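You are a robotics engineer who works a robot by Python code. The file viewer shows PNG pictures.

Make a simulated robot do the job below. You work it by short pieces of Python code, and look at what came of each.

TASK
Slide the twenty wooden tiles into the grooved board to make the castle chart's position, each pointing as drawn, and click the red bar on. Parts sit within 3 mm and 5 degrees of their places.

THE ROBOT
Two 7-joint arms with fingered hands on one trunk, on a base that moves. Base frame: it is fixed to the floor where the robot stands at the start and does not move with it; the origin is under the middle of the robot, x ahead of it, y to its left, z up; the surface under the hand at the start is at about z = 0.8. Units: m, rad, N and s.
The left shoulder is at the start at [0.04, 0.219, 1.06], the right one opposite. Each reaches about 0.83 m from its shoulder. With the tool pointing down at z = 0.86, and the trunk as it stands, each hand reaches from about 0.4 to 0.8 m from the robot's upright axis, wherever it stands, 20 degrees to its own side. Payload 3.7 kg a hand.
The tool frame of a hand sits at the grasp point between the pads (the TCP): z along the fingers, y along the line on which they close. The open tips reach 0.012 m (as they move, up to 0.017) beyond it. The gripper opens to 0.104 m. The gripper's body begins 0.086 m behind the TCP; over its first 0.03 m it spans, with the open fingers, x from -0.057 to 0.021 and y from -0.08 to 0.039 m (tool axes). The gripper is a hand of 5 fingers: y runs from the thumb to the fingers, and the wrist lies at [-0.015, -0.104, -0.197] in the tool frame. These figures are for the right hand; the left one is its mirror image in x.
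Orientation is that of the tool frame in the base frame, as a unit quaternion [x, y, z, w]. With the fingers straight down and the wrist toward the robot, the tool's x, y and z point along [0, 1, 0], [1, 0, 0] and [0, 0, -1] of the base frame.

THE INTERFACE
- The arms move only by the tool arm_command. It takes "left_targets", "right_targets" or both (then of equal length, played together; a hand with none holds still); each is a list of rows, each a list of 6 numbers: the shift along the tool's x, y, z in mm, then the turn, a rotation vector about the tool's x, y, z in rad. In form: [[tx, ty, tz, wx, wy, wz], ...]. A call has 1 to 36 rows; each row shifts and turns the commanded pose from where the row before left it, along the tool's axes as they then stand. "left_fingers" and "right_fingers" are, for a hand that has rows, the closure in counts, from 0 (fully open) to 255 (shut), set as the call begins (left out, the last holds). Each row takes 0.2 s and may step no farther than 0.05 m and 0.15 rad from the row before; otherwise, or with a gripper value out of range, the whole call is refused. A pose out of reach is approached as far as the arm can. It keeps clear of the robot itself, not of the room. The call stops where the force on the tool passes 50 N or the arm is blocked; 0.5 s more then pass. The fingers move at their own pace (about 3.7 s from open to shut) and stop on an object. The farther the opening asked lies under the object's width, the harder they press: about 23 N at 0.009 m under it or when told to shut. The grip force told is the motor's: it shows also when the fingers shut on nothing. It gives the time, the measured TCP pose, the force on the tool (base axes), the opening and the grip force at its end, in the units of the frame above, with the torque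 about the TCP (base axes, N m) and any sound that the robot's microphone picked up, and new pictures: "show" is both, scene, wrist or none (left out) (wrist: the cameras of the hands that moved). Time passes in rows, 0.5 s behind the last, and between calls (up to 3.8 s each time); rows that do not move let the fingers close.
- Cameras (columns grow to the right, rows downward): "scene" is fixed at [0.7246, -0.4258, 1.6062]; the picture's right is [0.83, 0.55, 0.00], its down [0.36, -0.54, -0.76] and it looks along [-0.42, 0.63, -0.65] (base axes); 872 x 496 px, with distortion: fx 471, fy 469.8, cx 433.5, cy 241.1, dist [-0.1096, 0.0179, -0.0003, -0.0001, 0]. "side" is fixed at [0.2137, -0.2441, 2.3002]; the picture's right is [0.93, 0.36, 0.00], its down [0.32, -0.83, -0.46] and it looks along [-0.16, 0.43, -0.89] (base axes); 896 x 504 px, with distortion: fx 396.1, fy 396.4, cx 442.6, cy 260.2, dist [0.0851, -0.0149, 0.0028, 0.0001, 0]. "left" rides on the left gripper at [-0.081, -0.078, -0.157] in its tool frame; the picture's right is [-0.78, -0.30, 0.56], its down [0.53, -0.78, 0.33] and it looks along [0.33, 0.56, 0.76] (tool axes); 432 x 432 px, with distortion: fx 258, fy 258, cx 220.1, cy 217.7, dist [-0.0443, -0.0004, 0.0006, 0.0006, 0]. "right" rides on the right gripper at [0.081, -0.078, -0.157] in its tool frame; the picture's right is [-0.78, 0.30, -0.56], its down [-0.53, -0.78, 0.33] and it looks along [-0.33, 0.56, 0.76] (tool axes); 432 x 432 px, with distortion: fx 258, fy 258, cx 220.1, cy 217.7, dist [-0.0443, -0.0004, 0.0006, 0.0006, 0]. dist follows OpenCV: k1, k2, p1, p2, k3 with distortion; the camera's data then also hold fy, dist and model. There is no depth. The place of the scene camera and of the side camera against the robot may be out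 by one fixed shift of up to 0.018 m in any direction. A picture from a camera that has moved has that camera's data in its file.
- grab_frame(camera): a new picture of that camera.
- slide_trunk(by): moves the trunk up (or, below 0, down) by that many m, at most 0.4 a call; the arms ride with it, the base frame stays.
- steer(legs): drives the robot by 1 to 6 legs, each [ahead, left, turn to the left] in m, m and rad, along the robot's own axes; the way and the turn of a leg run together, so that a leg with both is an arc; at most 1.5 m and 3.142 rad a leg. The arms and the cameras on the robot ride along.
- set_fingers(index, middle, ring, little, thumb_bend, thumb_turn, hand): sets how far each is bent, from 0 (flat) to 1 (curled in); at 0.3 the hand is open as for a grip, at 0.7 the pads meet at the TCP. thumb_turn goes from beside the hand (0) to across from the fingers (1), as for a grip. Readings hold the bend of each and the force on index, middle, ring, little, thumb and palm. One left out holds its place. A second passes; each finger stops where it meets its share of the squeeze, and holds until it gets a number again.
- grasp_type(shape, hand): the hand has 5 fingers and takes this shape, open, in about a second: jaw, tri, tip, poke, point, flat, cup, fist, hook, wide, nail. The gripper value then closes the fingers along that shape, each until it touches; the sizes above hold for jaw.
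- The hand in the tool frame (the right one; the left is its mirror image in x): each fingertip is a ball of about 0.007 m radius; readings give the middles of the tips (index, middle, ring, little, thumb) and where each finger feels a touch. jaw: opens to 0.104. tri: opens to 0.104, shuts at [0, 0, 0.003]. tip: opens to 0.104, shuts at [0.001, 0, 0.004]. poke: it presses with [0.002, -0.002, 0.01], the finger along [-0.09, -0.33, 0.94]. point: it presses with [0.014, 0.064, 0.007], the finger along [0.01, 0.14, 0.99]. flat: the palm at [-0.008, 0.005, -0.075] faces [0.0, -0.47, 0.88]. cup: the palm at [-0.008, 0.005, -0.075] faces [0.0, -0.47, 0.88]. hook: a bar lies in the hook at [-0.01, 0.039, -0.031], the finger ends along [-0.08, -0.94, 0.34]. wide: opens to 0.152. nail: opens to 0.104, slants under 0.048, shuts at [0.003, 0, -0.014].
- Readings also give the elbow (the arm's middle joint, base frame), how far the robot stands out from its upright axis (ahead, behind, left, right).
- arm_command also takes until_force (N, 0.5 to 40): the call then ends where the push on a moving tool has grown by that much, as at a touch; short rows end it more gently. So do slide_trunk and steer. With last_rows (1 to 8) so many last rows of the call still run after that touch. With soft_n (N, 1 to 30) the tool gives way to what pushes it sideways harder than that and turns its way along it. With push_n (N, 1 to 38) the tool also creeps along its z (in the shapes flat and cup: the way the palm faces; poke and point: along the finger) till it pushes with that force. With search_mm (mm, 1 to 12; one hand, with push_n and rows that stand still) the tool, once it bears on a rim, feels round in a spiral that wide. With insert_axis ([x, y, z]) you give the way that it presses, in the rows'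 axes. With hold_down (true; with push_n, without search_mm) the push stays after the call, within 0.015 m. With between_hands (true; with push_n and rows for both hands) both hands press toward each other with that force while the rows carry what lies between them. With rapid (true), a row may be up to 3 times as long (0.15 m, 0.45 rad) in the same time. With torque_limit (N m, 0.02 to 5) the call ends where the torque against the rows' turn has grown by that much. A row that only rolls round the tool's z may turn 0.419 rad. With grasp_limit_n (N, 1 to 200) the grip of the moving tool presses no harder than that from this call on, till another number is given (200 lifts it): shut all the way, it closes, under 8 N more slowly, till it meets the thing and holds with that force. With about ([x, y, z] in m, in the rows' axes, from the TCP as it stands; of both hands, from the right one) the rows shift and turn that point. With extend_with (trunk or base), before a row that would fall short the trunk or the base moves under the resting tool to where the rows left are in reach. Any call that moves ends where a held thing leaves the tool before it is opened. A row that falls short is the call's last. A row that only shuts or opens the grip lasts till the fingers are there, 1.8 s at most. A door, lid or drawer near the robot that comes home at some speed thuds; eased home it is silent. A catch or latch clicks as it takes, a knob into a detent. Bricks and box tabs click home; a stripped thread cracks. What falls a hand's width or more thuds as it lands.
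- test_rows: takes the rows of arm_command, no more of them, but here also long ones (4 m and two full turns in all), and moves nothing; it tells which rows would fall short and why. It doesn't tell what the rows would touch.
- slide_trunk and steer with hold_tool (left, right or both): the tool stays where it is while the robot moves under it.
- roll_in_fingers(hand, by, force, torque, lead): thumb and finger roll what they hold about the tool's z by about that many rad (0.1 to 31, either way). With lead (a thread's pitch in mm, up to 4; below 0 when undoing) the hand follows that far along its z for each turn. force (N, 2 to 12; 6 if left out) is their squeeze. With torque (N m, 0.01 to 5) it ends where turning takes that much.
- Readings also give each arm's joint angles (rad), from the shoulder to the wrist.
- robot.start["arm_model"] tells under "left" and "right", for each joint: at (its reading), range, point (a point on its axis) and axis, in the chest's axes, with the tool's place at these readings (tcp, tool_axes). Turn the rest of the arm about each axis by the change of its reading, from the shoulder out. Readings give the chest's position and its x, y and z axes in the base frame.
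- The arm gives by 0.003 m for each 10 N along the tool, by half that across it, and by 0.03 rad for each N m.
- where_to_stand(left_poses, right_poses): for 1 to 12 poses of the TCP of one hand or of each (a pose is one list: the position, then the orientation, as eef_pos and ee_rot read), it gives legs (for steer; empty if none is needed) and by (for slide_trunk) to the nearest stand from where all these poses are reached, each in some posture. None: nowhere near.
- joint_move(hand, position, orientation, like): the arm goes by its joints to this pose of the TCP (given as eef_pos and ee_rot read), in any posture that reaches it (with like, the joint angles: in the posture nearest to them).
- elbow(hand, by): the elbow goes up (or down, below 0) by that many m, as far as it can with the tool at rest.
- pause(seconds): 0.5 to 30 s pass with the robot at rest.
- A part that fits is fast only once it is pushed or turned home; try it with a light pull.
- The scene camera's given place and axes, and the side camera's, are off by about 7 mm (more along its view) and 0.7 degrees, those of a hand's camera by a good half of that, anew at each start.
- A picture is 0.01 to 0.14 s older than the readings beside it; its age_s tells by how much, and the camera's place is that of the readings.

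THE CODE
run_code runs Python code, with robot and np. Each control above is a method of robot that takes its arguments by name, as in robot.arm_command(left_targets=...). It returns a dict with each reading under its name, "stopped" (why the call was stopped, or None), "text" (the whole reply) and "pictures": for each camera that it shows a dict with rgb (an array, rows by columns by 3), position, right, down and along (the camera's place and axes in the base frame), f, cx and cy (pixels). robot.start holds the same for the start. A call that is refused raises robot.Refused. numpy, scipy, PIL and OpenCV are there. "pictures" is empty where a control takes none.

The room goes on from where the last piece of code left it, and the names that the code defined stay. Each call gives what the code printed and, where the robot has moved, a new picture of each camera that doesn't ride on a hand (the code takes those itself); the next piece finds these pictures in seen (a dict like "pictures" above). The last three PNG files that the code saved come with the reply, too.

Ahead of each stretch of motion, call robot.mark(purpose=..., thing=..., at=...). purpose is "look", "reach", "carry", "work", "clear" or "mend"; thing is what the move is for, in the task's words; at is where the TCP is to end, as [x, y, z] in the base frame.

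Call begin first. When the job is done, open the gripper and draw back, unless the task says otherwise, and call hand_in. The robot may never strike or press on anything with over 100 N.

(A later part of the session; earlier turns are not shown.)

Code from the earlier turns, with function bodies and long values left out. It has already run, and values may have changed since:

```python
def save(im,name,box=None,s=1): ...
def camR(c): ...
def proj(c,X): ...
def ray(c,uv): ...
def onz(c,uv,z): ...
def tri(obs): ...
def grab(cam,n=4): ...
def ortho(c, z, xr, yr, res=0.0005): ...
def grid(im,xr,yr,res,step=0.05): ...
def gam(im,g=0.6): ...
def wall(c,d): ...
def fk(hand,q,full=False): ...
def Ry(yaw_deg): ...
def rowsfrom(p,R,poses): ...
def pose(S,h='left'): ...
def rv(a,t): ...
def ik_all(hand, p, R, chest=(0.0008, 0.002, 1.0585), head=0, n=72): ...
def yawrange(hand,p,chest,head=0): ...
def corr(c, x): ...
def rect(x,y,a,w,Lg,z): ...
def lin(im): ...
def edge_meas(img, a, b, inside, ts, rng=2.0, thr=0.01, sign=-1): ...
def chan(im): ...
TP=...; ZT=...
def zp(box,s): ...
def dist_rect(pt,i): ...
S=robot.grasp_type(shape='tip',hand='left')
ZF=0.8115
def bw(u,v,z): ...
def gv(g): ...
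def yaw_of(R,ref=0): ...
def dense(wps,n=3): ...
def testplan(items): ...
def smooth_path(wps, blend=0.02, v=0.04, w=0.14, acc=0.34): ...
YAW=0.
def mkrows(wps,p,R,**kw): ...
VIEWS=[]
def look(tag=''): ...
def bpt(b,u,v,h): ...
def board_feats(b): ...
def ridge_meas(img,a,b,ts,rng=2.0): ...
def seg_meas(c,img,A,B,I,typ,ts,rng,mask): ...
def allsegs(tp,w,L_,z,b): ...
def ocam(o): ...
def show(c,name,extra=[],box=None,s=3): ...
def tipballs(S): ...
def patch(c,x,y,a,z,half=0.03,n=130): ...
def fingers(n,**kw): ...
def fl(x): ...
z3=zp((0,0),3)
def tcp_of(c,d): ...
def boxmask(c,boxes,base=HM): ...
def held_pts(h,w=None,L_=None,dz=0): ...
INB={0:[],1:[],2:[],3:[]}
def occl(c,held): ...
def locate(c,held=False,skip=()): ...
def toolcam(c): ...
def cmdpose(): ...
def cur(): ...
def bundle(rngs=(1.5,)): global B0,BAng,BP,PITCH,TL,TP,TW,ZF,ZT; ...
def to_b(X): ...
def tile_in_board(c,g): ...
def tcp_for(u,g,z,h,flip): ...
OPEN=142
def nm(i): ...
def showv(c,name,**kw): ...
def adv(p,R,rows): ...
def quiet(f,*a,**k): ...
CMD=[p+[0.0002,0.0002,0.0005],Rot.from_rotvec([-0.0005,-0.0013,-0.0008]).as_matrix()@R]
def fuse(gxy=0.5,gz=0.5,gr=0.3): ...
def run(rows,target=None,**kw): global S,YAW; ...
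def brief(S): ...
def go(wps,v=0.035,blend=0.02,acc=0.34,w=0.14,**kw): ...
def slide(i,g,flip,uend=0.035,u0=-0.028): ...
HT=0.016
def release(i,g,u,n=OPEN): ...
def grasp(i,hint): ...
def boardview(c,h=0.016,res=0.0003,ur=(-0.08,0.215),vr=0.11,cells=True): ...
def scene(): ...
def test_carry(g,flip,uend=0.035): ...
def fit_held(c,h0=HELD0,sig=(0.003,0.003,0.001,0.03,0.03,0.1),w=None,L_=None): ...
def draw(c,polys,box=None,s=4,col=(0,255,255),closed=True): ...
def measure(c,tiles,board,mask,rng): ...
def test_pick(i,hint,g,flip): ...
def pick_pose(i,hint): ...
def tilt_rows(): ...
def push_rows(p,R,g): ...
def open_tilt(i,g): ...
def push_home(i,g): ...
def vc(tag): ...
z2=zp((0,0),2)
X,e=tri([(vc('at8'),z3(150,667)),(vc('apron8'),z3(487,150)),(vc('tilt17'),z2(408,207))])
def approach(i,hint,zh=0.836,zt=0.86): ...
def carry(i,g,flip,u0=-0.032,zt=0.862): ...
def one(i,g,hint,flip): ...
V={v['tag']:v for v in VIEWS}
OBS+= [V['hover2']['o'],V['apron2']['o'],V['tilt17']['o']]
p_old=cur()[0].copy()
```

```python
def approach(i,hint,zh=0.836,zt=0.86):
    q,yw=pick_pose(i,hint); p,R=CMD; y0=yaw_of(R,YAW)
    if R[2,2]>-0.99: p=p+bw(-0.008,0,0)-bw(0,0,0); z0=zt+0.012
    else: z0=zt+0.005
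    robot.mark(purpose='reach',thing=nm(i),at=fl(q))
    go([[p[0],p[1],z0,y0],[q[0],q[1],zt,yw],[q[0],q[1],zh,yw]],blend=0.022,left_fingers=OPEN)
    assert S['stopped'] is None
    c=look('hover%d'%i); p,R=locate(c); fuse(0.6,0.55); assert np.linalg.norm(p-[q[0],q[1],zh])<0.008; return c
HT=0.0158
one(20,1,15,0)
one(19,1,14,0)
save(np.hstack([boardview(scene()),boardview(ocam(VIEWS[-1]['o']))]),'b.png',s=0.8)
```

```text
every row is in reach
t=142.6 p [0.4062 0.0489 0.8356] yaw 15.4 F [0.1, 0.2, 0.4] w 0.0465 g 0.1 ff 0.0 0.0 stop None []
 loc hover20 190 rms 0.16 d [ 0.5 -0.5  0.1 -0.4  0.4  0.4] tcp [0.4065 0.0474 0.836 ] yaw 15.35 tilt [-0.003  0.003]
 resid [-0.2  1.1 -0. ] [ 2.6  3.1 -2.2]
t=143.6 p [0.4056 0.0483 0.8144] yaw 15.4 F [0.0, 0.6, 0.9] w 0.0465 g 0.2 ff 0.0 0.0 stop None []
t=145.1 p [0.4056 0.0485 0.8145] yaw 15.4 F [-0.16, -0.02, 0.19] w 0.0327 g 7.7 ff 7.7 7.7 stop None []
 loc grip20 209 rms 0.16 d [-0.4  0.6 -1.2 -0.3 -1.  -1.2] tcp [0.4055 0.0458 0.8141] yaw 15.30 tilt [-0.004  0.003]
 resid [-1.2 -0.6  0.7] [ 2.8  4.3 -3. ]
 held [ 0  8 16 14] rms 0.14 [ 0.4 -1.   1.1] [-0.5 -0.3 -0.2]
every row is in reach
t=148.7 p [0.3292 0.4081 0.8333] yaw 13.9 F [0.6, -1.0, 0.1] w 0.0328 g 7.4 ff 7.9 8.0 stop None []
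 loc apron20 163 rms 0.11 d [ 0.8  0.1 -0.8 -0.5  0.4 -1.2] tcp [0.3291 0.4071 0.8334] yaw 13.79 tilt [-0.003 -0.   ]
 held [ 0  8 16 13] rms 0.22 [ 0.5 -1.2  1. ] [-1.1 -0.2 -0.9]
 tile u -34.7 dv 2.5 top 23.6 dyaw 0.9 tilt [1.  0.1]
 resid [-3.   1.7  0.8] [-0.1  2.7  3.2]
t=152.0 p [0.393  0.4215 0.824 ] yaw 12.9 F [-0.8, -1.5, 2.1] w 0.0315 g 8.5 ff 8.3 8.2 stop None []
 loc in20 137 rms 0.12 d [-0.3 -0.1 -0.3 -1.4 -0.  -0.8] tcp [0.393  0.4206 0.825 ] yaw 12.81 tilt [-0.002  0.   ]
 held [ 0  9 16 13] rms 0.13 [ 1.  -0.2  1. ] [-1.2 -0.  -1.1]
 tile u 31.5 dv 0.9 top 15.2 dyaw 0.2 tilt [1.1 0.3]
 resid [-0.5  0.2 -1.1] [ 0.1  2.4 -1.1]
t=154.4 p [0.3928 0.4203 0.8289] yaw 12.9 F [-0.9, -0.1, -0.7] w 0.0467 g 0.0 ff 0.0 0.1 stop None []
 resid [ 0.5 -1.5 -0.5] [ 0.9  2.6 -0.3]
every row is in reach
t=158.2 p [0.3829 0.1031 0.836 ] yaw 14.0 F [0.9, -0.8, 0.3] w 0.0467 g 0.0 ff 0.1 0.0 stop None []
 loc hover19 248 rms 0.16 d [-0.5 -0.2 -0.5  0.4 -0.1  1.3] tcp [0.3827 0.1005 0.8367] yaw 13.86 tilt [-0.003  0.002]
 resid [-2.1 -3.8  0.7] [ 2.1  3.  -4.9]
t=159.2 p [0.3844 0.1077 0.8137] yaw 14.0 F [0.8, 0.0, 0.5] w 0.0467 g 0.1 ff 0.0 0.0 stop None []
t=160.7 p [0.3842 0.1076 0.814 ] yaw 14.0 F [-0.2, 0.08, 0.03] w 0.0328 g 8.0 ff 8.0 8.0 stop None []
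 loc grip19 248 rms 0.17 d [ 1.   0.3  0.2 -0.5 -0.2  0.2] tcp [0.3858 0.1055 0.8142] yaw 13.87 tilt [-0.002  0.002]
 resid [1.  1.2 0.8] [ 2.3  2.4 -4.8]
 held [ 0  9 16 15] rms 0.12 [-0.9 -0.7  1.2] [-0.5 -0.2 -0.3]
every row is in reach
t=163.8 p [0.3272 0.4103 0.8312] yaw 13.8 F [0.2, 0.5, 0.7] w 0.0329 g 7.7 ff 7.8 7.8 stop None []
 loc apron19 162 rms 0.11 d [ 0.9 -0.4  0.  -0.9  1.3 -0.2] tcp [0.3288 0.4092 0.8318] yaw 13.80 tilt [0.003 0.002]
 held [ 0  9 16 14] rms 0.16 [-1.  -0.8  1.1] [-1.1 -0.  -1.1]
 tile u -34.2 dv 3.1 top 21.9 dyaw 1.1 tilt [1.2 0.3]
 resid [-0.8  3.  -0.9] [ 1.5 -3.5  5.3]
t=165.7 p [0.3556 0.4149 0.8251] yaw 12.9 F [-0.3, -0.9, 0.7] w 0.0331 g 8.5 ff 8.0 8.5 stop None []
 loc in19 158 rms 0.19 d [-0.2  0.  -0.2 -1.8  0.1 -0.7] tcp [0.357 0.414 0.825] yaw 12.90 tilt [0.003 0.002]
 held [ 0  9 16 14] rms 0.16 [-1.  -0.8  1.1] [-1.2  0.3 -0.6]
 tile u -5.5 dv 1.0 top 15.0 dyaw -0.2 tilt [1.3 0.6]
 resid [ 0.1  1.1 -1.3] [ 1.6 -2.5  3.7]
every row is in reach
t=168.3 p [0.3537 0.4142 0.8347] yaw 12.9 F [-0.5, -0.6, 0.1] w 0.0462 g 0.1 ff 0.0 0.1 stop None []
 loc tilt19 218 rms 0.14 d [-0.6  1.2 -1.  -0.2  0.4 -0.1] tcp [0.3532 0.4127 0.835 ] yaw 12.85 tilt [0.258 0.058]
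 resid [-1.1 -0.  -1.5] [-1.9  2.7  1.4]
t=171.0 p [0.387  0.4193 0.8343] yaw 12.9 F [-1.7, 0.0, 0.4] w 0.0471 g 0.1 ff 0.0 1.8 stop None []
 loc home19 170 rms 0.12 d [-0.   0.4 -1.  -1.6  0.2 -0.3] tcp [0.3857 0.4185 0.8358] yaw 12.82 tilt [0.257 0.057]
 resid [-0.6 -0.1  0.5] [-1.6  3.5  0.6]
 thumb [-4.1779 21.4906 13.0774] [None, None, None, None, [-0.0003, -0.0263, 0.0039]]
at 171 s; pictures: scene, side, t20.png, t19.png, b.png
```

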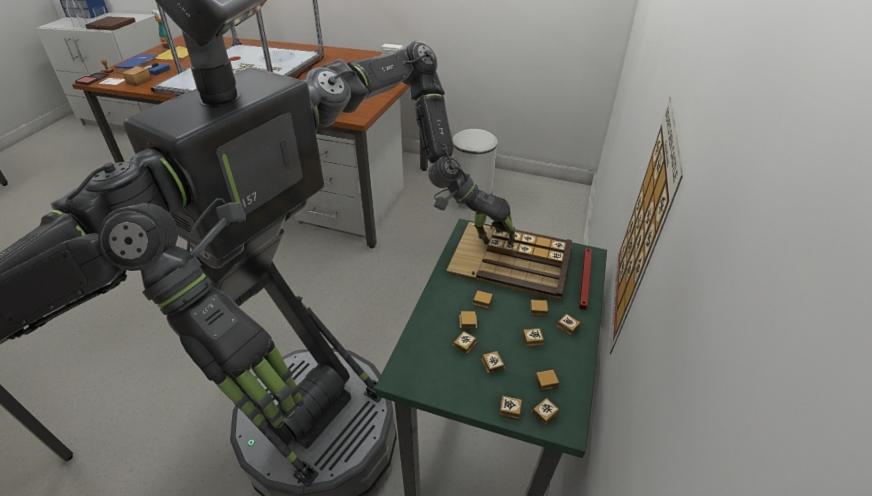

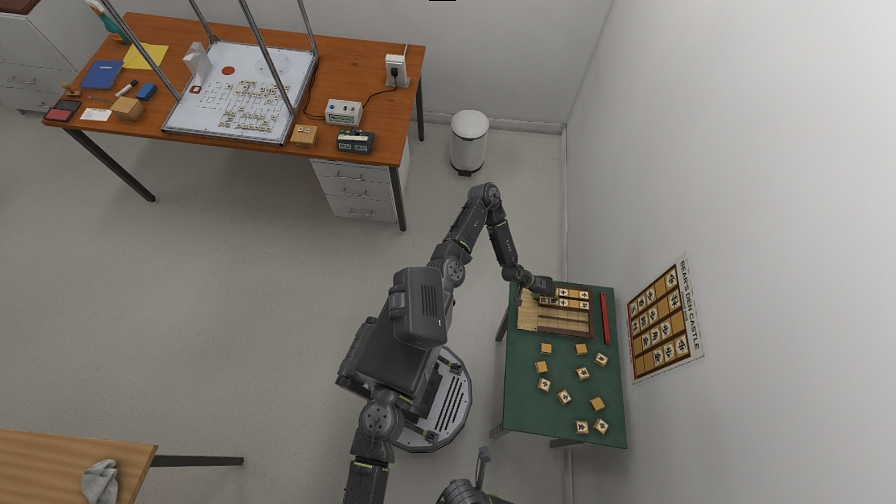

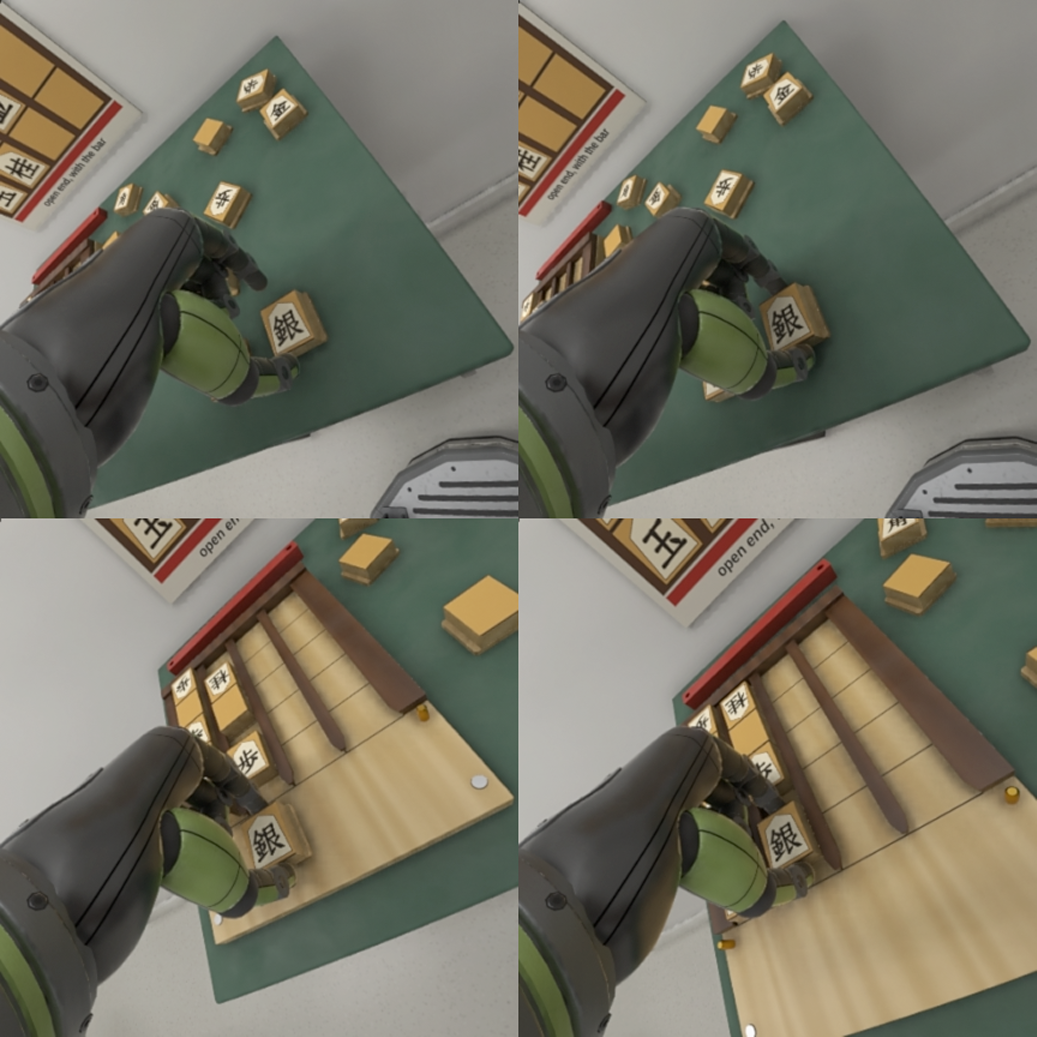

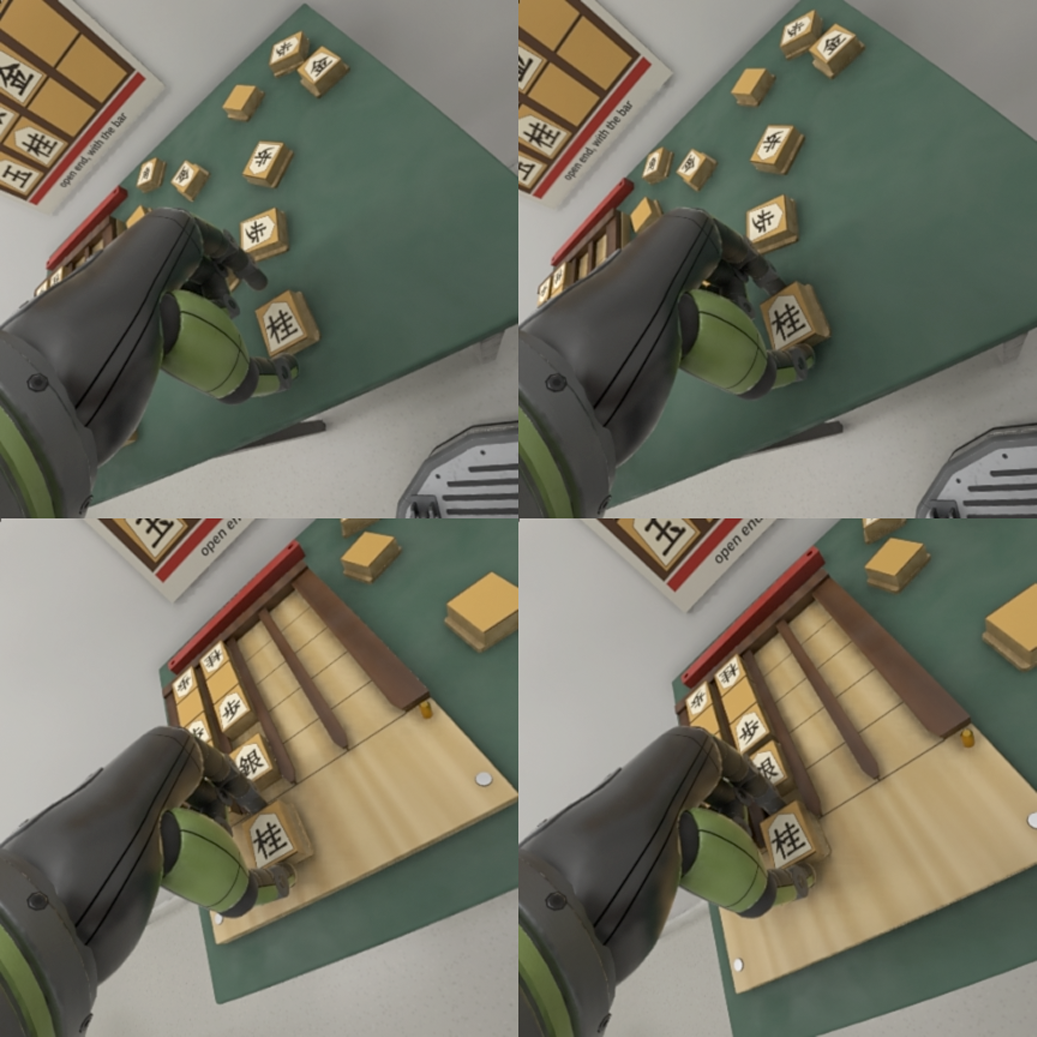

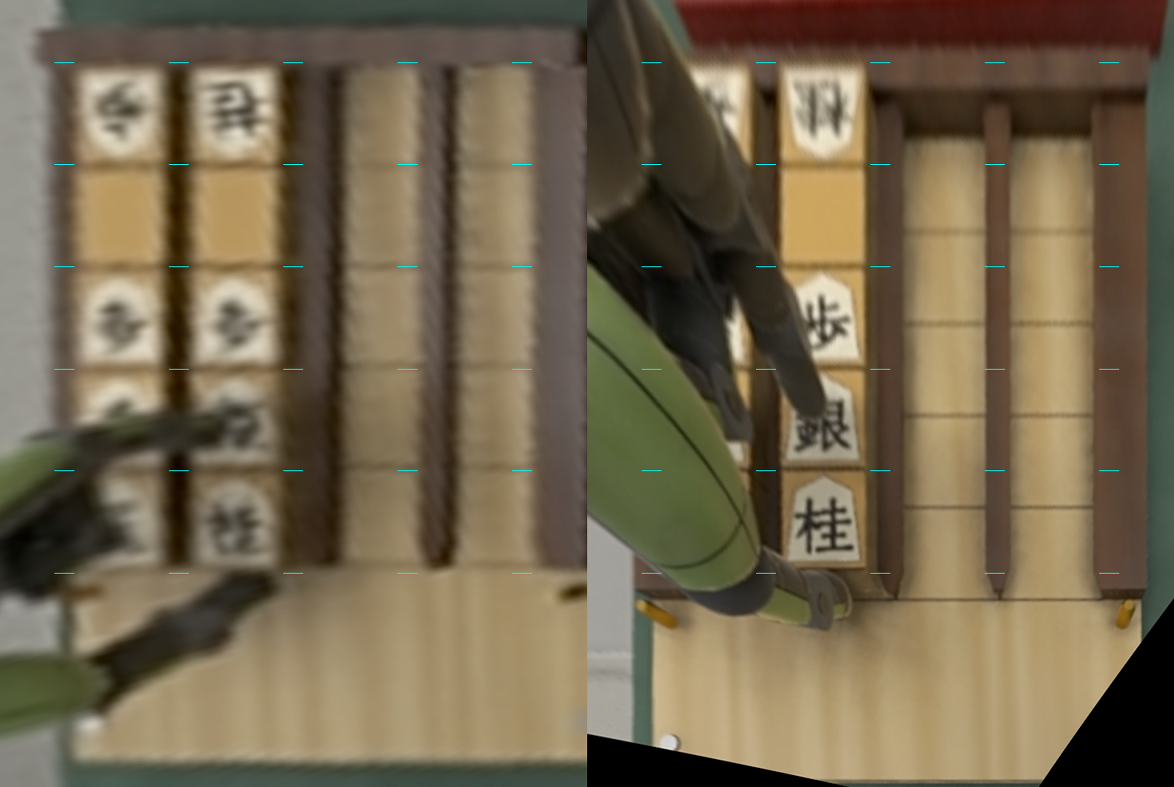

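```python
HT=0.0155
def pick_pose(i,hint):
    yw=(TP[i][2]-hint+45)%90-45+hint; return np.array([*TP[i][:2],ZT+0.0002])+Ry(yw)@[0,0.0006,0],yw
one(16,2,13,0)
one(10,2,-40,1)
```

```text
every row is in reach
t=173.9 p [0.4394 0.2463 0.8353] yaw 12.9 F [-0.2, 0.6, -0.3] w 0.0464 g 0.1 ff 0.0 0.0 stop None []
 loc hover16 251 rms 0.13 d [ 0.9 -0.   0.5 -1.7  0.6 -2.3] tcp [0.4398 0.2447 0.8358] yaw 12.85 tilt [ 0.002 -0.002]
 resid [ 1.2  1.7 -0.2] [-2.3 -2.1  1. ]
t=174.8 p [0.4372 0.2433 0.8123] yaw 12.9 F [0.1, -0.9, -0.3] w 0.0464 g 0.0 ff 0.0 0.0 stop None []
t=176.3 p [0.4372 0.2433 0.8126] yaw 12.9 F [0.13, -0.18, 0.25] w 0.034 g 8.0 ff 6.7 6.8 stop None []
 loc grip16 220 rms 0.14 d [-0.6  0.3 -0.6 -0.4 -0.1  0.4] tcp [0.4387 0.2425 0.8139] yaw 12.84 tilt [ 0.002 -0.003]
 resid [ 0.1 -0.5  0.7] [-3.  -2.1  0.8]
 held [ 0  9 16 14] rms 0.09 [ 0.3 -0.9  0.9] [ 0.2 -0.2 -0.2]
every row is in reach
t=179.3 p [0.342  0.3632 0.8323] yaw 13.4 F [0.1, -0.1, -1.0] w 0.0336 g 7.7 ff 6.8 6.8 stop None []
 loc apron16 193 rms 0.12 d [ 0.5  0.2 -0.3  0.   0.9  0.1] tcp [0.3436 0.3616 0.8323] yaw 13.32 tilt [-0.002  0.003]
 held [ 0  8 16 14] rms 0.16 [ 0.2 -0.8  0.9] [ 0.4 -0.1 -0.5]
 tile u -31.0 dv -2.6 top 22.6 dyaw 0.0 tilt [-0.5 -0. ]
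 resid [ 1.5 -2.2  0.1] [ 2.9  1.7 -3.8]
t=182.9 p [0.407  0.3804 0.8254] yaw 13.4 F [-0.6, 0.0, -0.3] w 0.0327 g 8.0 ff 7.2 7.5 stop None []
 loc in16 160 rms 0.12 d [-0.1 -0.5 -0.6 -0.7  0.1 -0.1] tcp [0.408  0.3789 0.8251] yaw 13.34 tilt [-0.003  0.003]
 held [ 0  8 16 13] rms 0.09 [ 1.2 -0.7  0.9] [-0.1 -0.  -0.2]
 tile u 35.7 dv -0.1 top 15.5 dyaw -0.2 tilt [-0.   0.2]
 resid [ 0.8 -0.9 -0.6] [2.7 2.6 0.7]
t=184.6 p [0.4092 0.38   0.8273] yaw 13.4 F [-0.2, 0.0, -0.2] w 0.0462 g 0.0 ff 0.1 0.0 stop None []
 resid [ 1.1 -0.5 -0.8] [2.  2.1 0.4]
every row is in reach
t=188.3 p [0.5395 0.0997 0.8348] yaw -39.7 F [0.0, -0.2, 0.2] w 0.0462 g 0.1 ff 0.1 0.1 stop None []
 loc hover10 145 rms 0.17 d [-0.  -0.1 -1.3 -2.  -1.3 -1.1] tcp [0.5386 0.0999 0.8351] yaw -39.67 tilt [0.003 0.002]
 resid [ 0.2 -0.6 -0.9] [ 2.5 -3.3  0.4]
t=189.3 p [0.5368 0.1017 0.8123] yaw -39.7 F [0.0, 0.2, 0.6] w 0.0462 g 0.0 ff 0.0 0.0 stop None []
t=190.8 p [0.5367 0.1016 0.8124] yaw -39.7 F [0.12, -0.06, -0.03] w 0.0334 g 7.8 ff 7.2 7.2 stop None []
 loc grip10 98 rms 0.14 d [-0.9 -1.1  0.7 -1.3 -0.6  0.6] tcp [0.5378 0.0995 0.8133] yaw -39.67 tilt [0.003 0.003]
 resid [-0.7 -1.1  0.1] [ 2.6 -2.7  0.5]
 held [ 0  8 16 13] rms 0.11 [ 1.4 -0.6  0.3] [-0.1 -0.6 -0.2]
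every row is in reach
t=195.7 p [0.3417 0.3683 0.833 ] yaw -166.4 F [-0.6, -0.3, -0.4] w 0.0336 g 7.8 ff 7.1 7.1 stop None []
 loc apron10 61 rms 0.14 d [ 0.1  0.5  0.5  0.2  0.4 -2.2] tcp [0.3408 0.3667 0.833 ] yaw -166.43 tilt [-0.001 -0.001]
 held [ 0  9  8 10] rms 0.21 [ 1.  -0.6  0.3] [-0.5 -0.6 -0. ]
 tile u -31.2 dv 1.8 top 23.9 dyaw -0.2 tilt [-0.7  0.4]
 resid [0.5 1.5 1.4] [-1.1  0.5 -0.5]
t=199.2 p [0.4052 0.3812 0.8242] yaw -166.4 F [-0.4, -0.2, 1.9] w 0.0336 g 8.1 ff 9.2 7.1 stop None []
 loc in10 52 rms 0.08 d [ 0.4  0.3  0.4 -0.3 -0.4 -0.7] tcp [0.4051 0.3802 0.825 ] yaw -166.36 tilt [-0.003 -0.002]
 held [ 0  8 16 13] rms 0.18 [ 1.3 -0.4  0.2] [-0.7 -0.9  1. ]
 tile u 34.3 dv -0.7 top 16.0 dyaw -1.2 tilt [-1.1  0.6]
 resid [-0.4 -0.5 -0. ] [-2.5  3.4 -1.7]
t=200.8 p [0.4051 0.3805 0.8264] yaw -166.4 F [-0.1, -0.4, 0.2] w 0.0462 g 0.1 ff 0.1 0.0 stop None []
 resid [ 0.8 -1.  -1.2] [-0.4  0.2 -1.1]
at 201 s; pictures: scene, side, t16.png, t10.png
```

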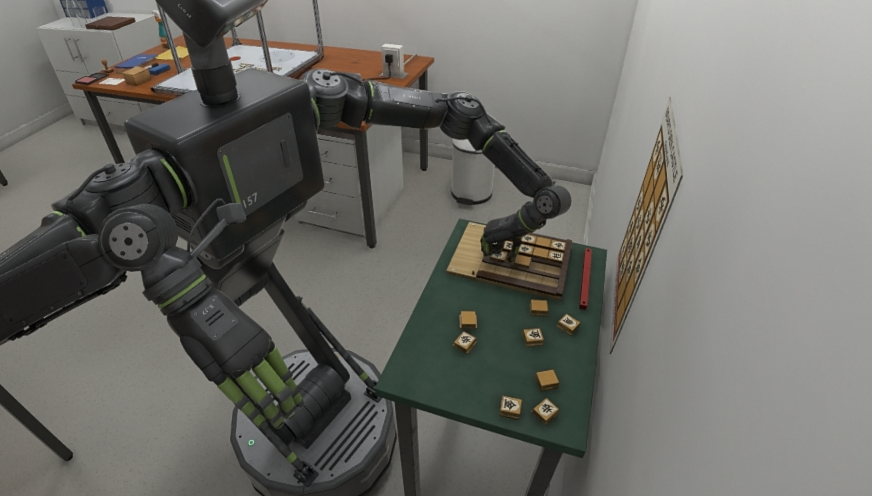

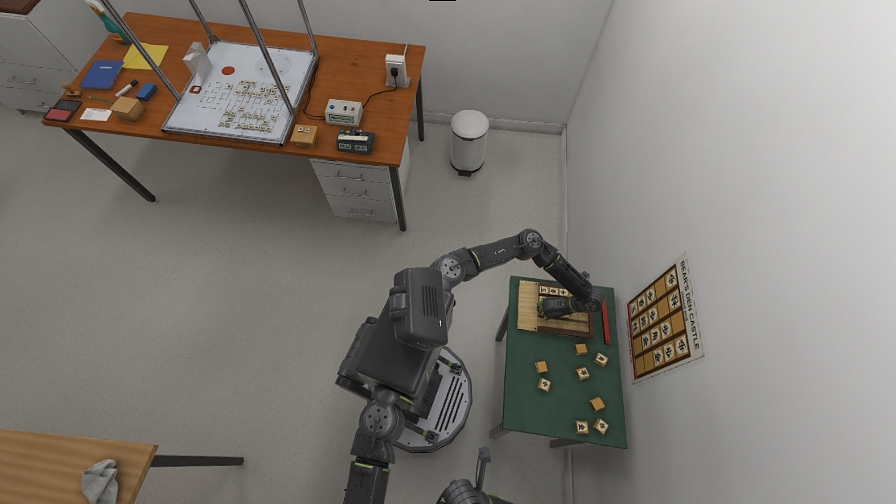

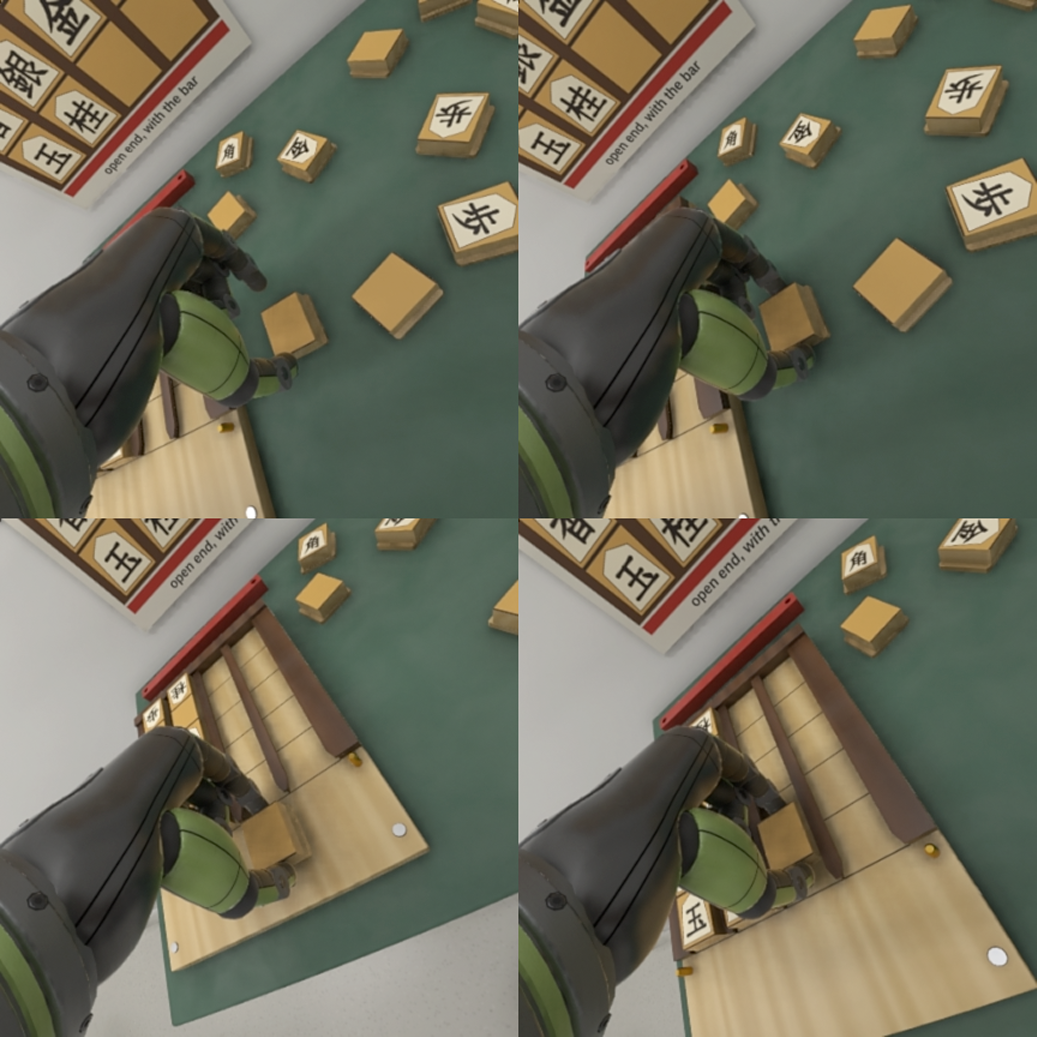

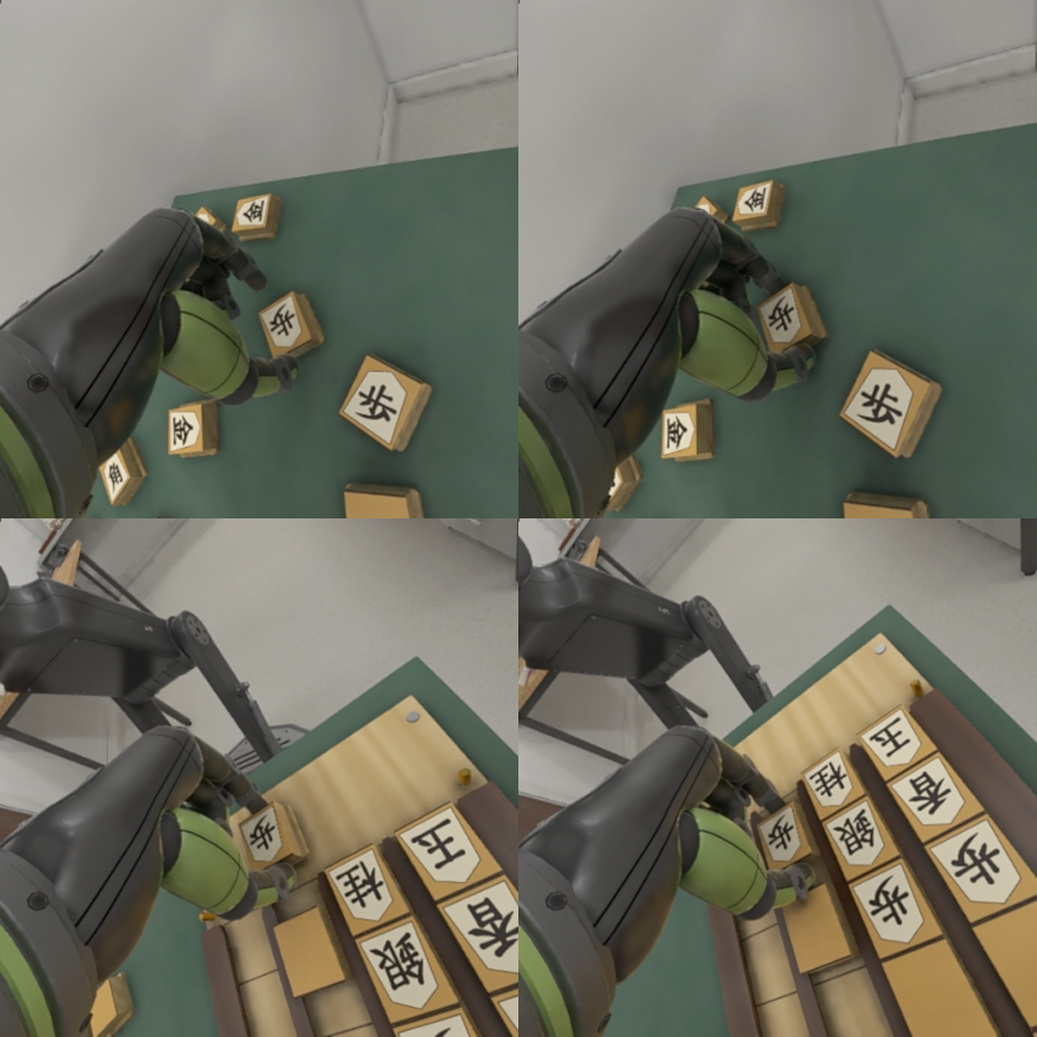

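```python
one(1,2,-12,0)
one(6,2,38,1)
```

```text
every row is in reach
t=205.8 p [0.6342 0.2798 0.8367] yaw -11.9 F [-0.2, -0.6, -0.6] w 0.0462 g 0.1 ff 0.0 0.1 stop None []
 loc hover1 139 rms 0.14 d [ 0.5 -0.5  0.4  0.3 -0.2  1. ] tcp [0.6348 0.2786 0.8364] yaw -11.97 tilt [ 0.002 -0.002]
 resid [0.7 0.2 0.4] [-1.6 -2.2  1.5]
t=206.7 p [0.6351 0.2786 0.8134] yaw -11.9 F [0.3, -0.1, -0.3] w 0.0462 g 0.1 ff 0.1 0.1 stop None []
t=208.2 p [0.6349 0.2786 0.8136] yaw -11.9 F [-0.26, 0.06, -0.04] w 0.0309 g 8.0 ff 7.3 7.3 stop None []
 loc grip1 111 rms 0.13 d [-1.3  0.6  1.2 -0.4 -0.8  1.2] tcp [0.635  0.277  0.8144] yaw -11.98 tilt [ 0.003 -0.001]
 resid [ 0.9 -1.4  1.2] [-1.  -3.3  1.2]
 held [ 0  8 16 13] rms 0.08 [ 1.7 -0.8  1.4] [-0.1  0.1 -0.7]
every row is in reach
t=211.3 p [0.3412 0.3633 0.832 ] yaw 12.8 F [0.3, -0.3, 0.4] w 0.0309 g 8.3 ff 7.3 7.3 stop None []
 loc apron1 135 rms 0.12 d [-0.   0.5 -0.3  1.8  0.6  0.9] tcp [0.342  0.3613 0.8323] yaw 12.79 tilt [-0.002 -0.   ]
 held [ 0  8 16 13] rms 0.18 [ 1.4 -1.   1.3] [-0.5  0.2 -0.9]
 tile u -32.9 dv -1.3 top 22.2 dyaw -0.1 tilt [0.3 0.3]
 resid [-0.4 -1.2 -0.3] [-0.2  1.6 -5. ]
t=214.8 p [0.4084 0.3811 0.8252] yaw 12.8 F [-0.7, 0.4, 1.3] w 0.0305 g 8.0 ff 7.7 7.7 stop None []
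 loc in1 116 rms 0.11 d [ 0.2  0.8  1.1 -0.6  0.8 -0.8] tcp [0.4082 0.3786 0.8255] yaw 12.73 tilt [-0.001  0.001]
 held [ 0  8 16 13] rms 0.12 [ 2.  -0.9  1.3] [-1.2  0.3 -0.4]
 tile u 35.7 dv 0.3 top 15.4 dyaw -0.6 tilt [1.  0.6]
 resid [ 0.5 -0.1 -0.7] [ 1.2  0.5 -3.3]
t=216.6 p [0.4084 0.3795 0.8265] yaw 12.8 F [-0.1, -0.1, -0.4] w 0.0462 g 0.1 ff 0.0 0.1 stop None []
 resid [ 0.9 -0.1 -0.8] [ 1.7 -0.6 -2.2]
every row is in reach
t=220.0 p [0.5798 0.2065 0.8361] yaw 38.9 F [0.4, 0.5, 0.2] w 0.0462 g 0.1 ff 0.0 0.0 stop None []
 loc hover6 71 rms 0.10 d [ 0.5 -0.2 -0.5  0.   0.3  0. ] tcp [0.5804 0.2051 0.8365] yaw 38.86 tilt [-0.     0.001]
 resid [-0.5  0.7  0.5] [1.  0.2 5.8]
t=221.1 p [0.5799 0.2078 0.8125] yaw 38.9 F [-0.3, 0.1, 1.2] w 0.0462 g 0.0 ff 1.0 0.0 stop None []
t=222.6 p [0.5798 0.2078 0.8126] yaw 38.9 F [0.31, 0.47, 1.66] w 0.0328 g 7.6 ff 9.1 7.1 stop None []
 loc grip6 32 rms 0.14 d [-1.  -1.1  0.2  0.4 -0.3 -0.3] tcp [0.5811 0.207  0.8138] yaw 38.83 tilt [0.001 0.002]
 resid [0.2 2.6 0.6] [ 2.4 -0.6  5.3]
 held [ 0 12 16 15] rms 0.13 [-1.6  0.7  0.8] [-0.1 -0.2  1.2]
every row is in reach
t=229.6 p [0.3424 0.3634 0.8289] yaw -165.0 F [0.1, -0.3, -1.5] w 0.0328 g 8.0 ff 7.1 7.1 stop None []
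 loc apron6 56 rms 0.12 d [ 0.1 -0.2  0.5  0.5 -0.2 -1.2] tcp [0.3424 0.3628 0.8304] yaw -165.17 tilt [ 0.    -0.001]
 held [ 0 12 15 12] rms 0.23 [-2.6  0.8  0.7] [-0.5 -0.4  1.3]
 tile u -32.0 dv 1.3 top 20.8 dyaw -0.2 tilt [-0.6  0.2]
 resid [ 0.   0.3 -1.7] [-1.  -0.  -1.8]
t=232.9 p [0.4037 0.3768 0.8239] yaw -165.0 F [-0.2, -0.2, 0.7] w 0.0341 g 8.2 ff 8.7 7.4 stop None []
 loc in6 40 rms 0.08 d [-1.1  0.3  0.5 -0.2 -1.  -0.9] tcp [0.4042 0.3769 0.8256] yaw -165.11 tilt [-0.001 -0.003]
 held [ 0 12 16 15] rms 0.18 [-2.   0.9  0.7] [-0.8 -0.9  1.5]
 tile u 31.2 dv -0.4 top 16.1 dyaw -0.4 tilt [-1.1  0.4]
 resid [0.3 0.3 0. ] [-3.4  1.4 -3.3]
t=234.6 p [0.4055 0.3771 0.8275] yaw -165.0 F [-0.1, -0.8, 0.8] w 0.0468 g 0.0 ff 0.1 0.0 stop None []
 resid [ 0.7 -0.2 -0.4] [-0.2 -0.4 -3.2]
at 235 s; pictures: scene, side, t1.png, t6.png
```

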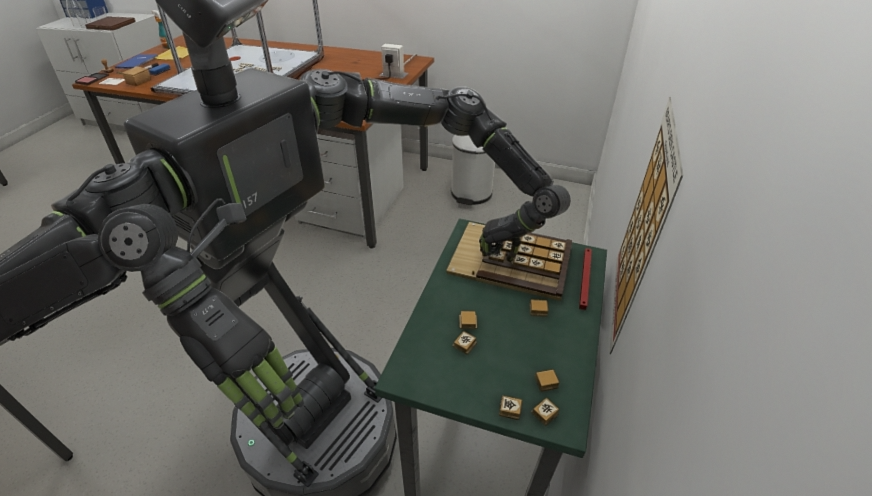

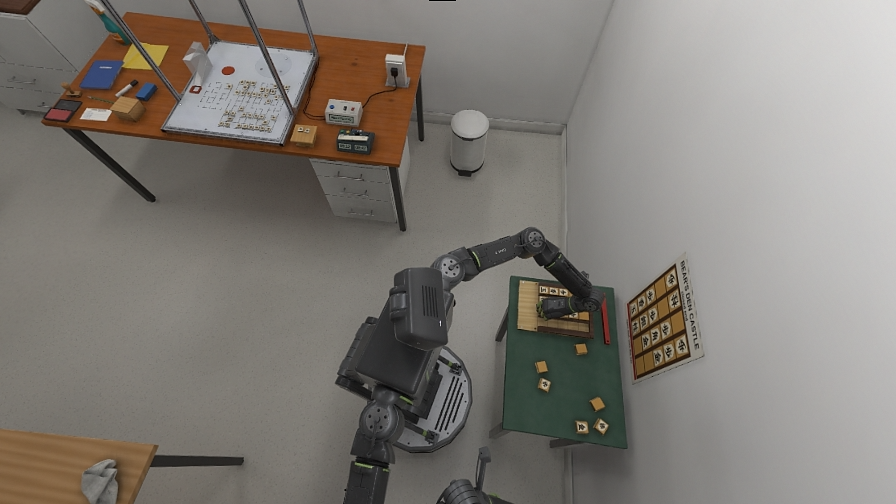

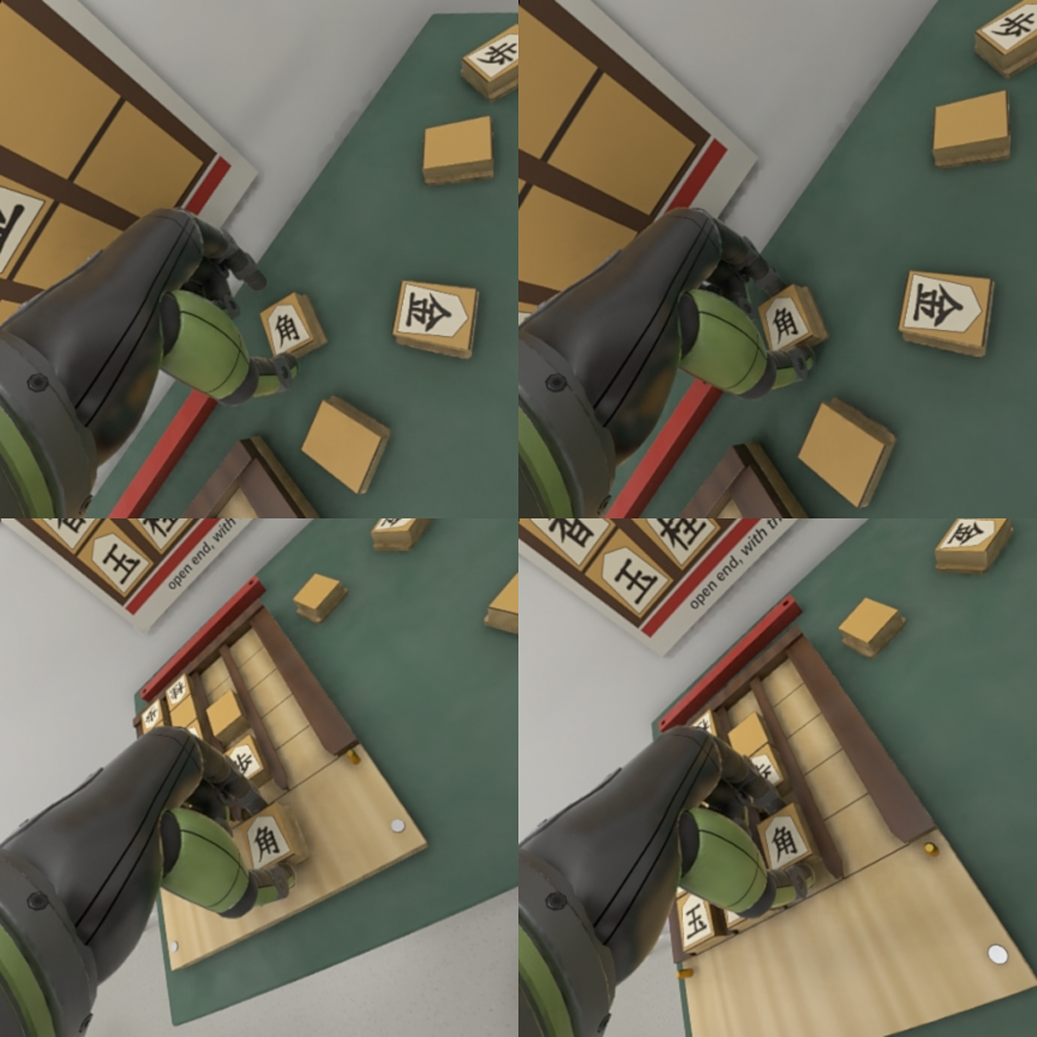

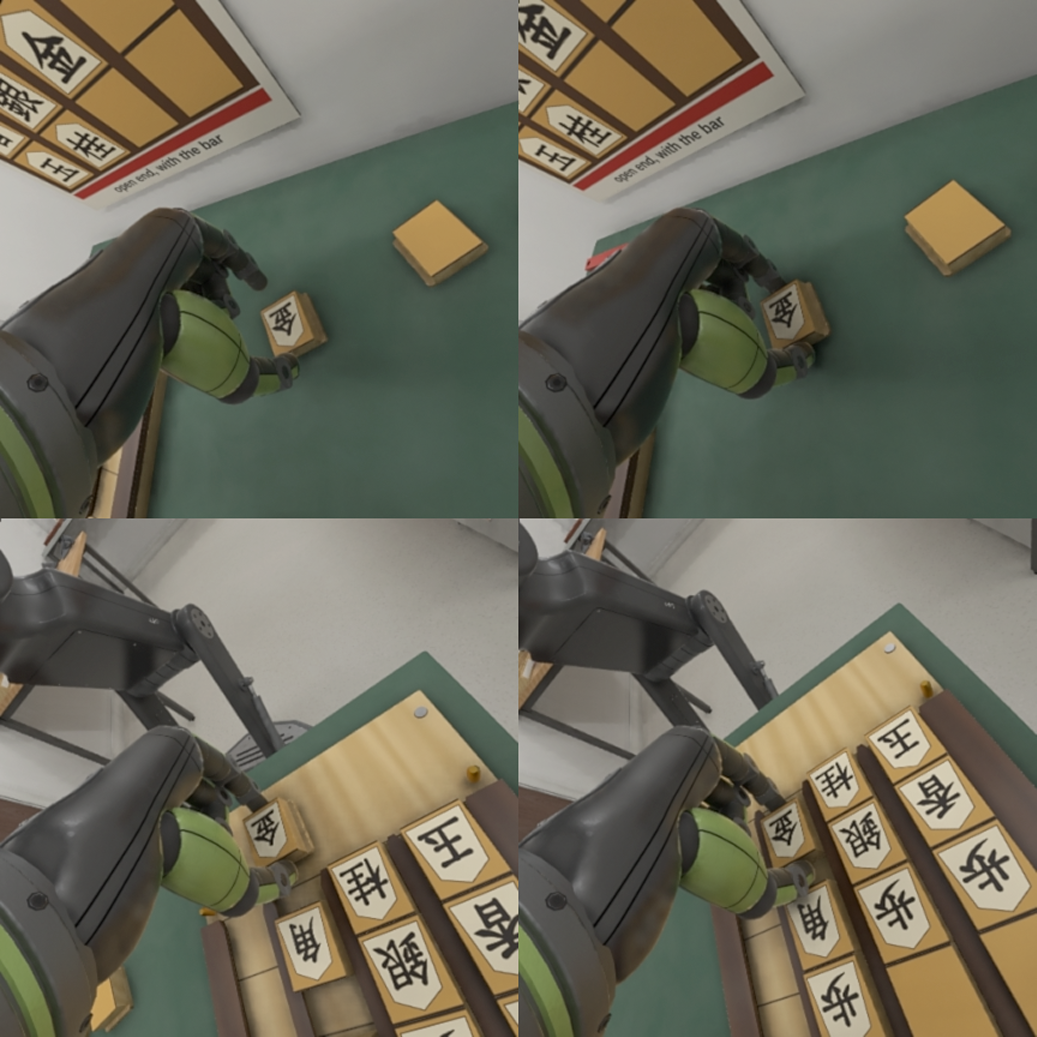

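```python
POFF={15:(0.0025,-0.001)}
def pick_pose(i,hint):
    yw=(TP[i][2]-hint+45)%90-45+hint; o=POFF.get(i,(0,0)); return np.array([*TP[i][:2],ZT+0.0003])+Ry(yw)@[o[0],0.0006+o[1],0],yw
one(15,2,-58,0)
save(np.hstack([boardview(scene()),boardview(ocam(VIEWS[-1]['o']))]),'b.png',s=0.8)
```

```text
every row is in reach
t=238.5 p [0.4423 0.1752 0.8357] yaw -58.1 F [-0.1, 0.1, 0.7] w 0.0468 g 0.1 ff 0.0 0.1 stop None []
 loc hover15 128 rms 0.15 d [-0.1 -0.5 -0.4 -0.3 -0.5  0.3] tcp [0.4418 0.1738 0.8351] yaw -58.16 tilt [ 0.003 -0.001]
 resid [-0.3  1.3 -0.9] [-0.9 -2.5  1.6]
t=239.6 p [0.4421 0.1727 0.8115] yaw -58.1 F [-0.8, 0.2, 0.9] w 0.0468 g 0.1 ff 0.2 0.0 stop None []
t=240.9 p [0.4422 0.1726 0.8117] yaw -58.1 F [0.1, -0.23, 0.01] w 0.034 g 7.9 ff 6.7 6.7 stop None []
 loc grip15 96 rms 0.17 d [ 0.2 -0.1 -0.9  0.   0.2 -0.3] tcp [0.4417 0.1711 0.8127] yaw -58.08 tilt [ 0.004 -0.001]
 resid [-0.4 -1.4 -0.5] [-0.8 -4.2  2.9]
 held [ 0 10 16 14] rms 0.11 [-1.4 -0.9 -0.2] [ 0.6 -0.2  0.8]
every row is in reach
t=244.2 p [0.3418 0.3649 0.8301] yaw 14.5 F [0.1, 0.5, 0.4] w 0.0339 g 8.0 ff 6.8 6.8 stop None []
 loc apron15 102 rms 0.10 d [ 0.5 -0.5 -0.5 -0.7  0.4  1.6] tcp [0.3407 0.3633 0.8311] yaw 14.47 tilt [ 0.003 -0.004]
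 held [ 0 10 16 14] rms 0.15 [-1.3 -0.9 -0.1] [ 1.  -0.1  0.6]
 tile u -33.6 dv -1.8 top 22.4 dyaw 0.1 tilt [-0.8 -0.6]
 resid [ 0.8 -1.7 -0.1] [-4.  -3.4 -2.3]
t=246.2 p [0.3666 0.3711 0.8252] yaw 14.5 F [-0.6, 1.1, 0.8] w 0.0335 g 8.1 ff 7.5 7.5 stop None []
 loc in15 111 rms 0.15 d [ 0.6 -0.8 -0.9  0.1  0.1  0.7] tcp [0.3669 0.3707 0.8247] yaw 14.45 tilt [ 0.003 -0.002]
 held [ 0  9 16 14] rms 0.12 [-1.  -1.3 -0.1] [0.9 0.1 0.1]
 tile u -6.7 dv -0.5 top 16.0 dyaw 0.6 tilt [-0.7 -0.2]
 resid [-0.2 -0.9 -0. ] [-2.1 -2.9  0.7]
every row is in reach
t=248.6 p [0.3658 0.3732 0.8357] yaw 14.6 F [0.4, 0.0, 0.0] w 0.0462 g 0.0 ff 0.0 0.0 stop None []
 loc tilt15 111 rms 0.11 d [ 0.3  1.2 -0.3 -1.6  0.1  0.4] tcp [0.3644 0.3704 0.8358] yaw 14.43 tilt [0.26 0.07]
 resid [ 0.1 -0.2 -0.4] [ 4.4 -1.3  1.1]
t=250.7 p [0.3963 0.3784 0.8353] yaw 14.6 F [-0.9, 0.4, 0.3] w 0.0471 g 0.0 ff 0.1 1.2 stop None []
 loc home15 94 rms 0.10 d [ 0.5  1.3 -0.8 -1.2  0.4 -0.1] tcp [0.3953 0.377  0.8344] yaw 14.43 tilt [0.258 0.071]
 resid [-1.  -0.7 -1.5] [3.7 1.8 1. ]
 thumb [ -4.6679 -21.883   11.5251] [None, None, None, None, [-0.0002, -0.0252, 0.005]]
at 251 s; pictures: scene, side, t15.png, b.png
```

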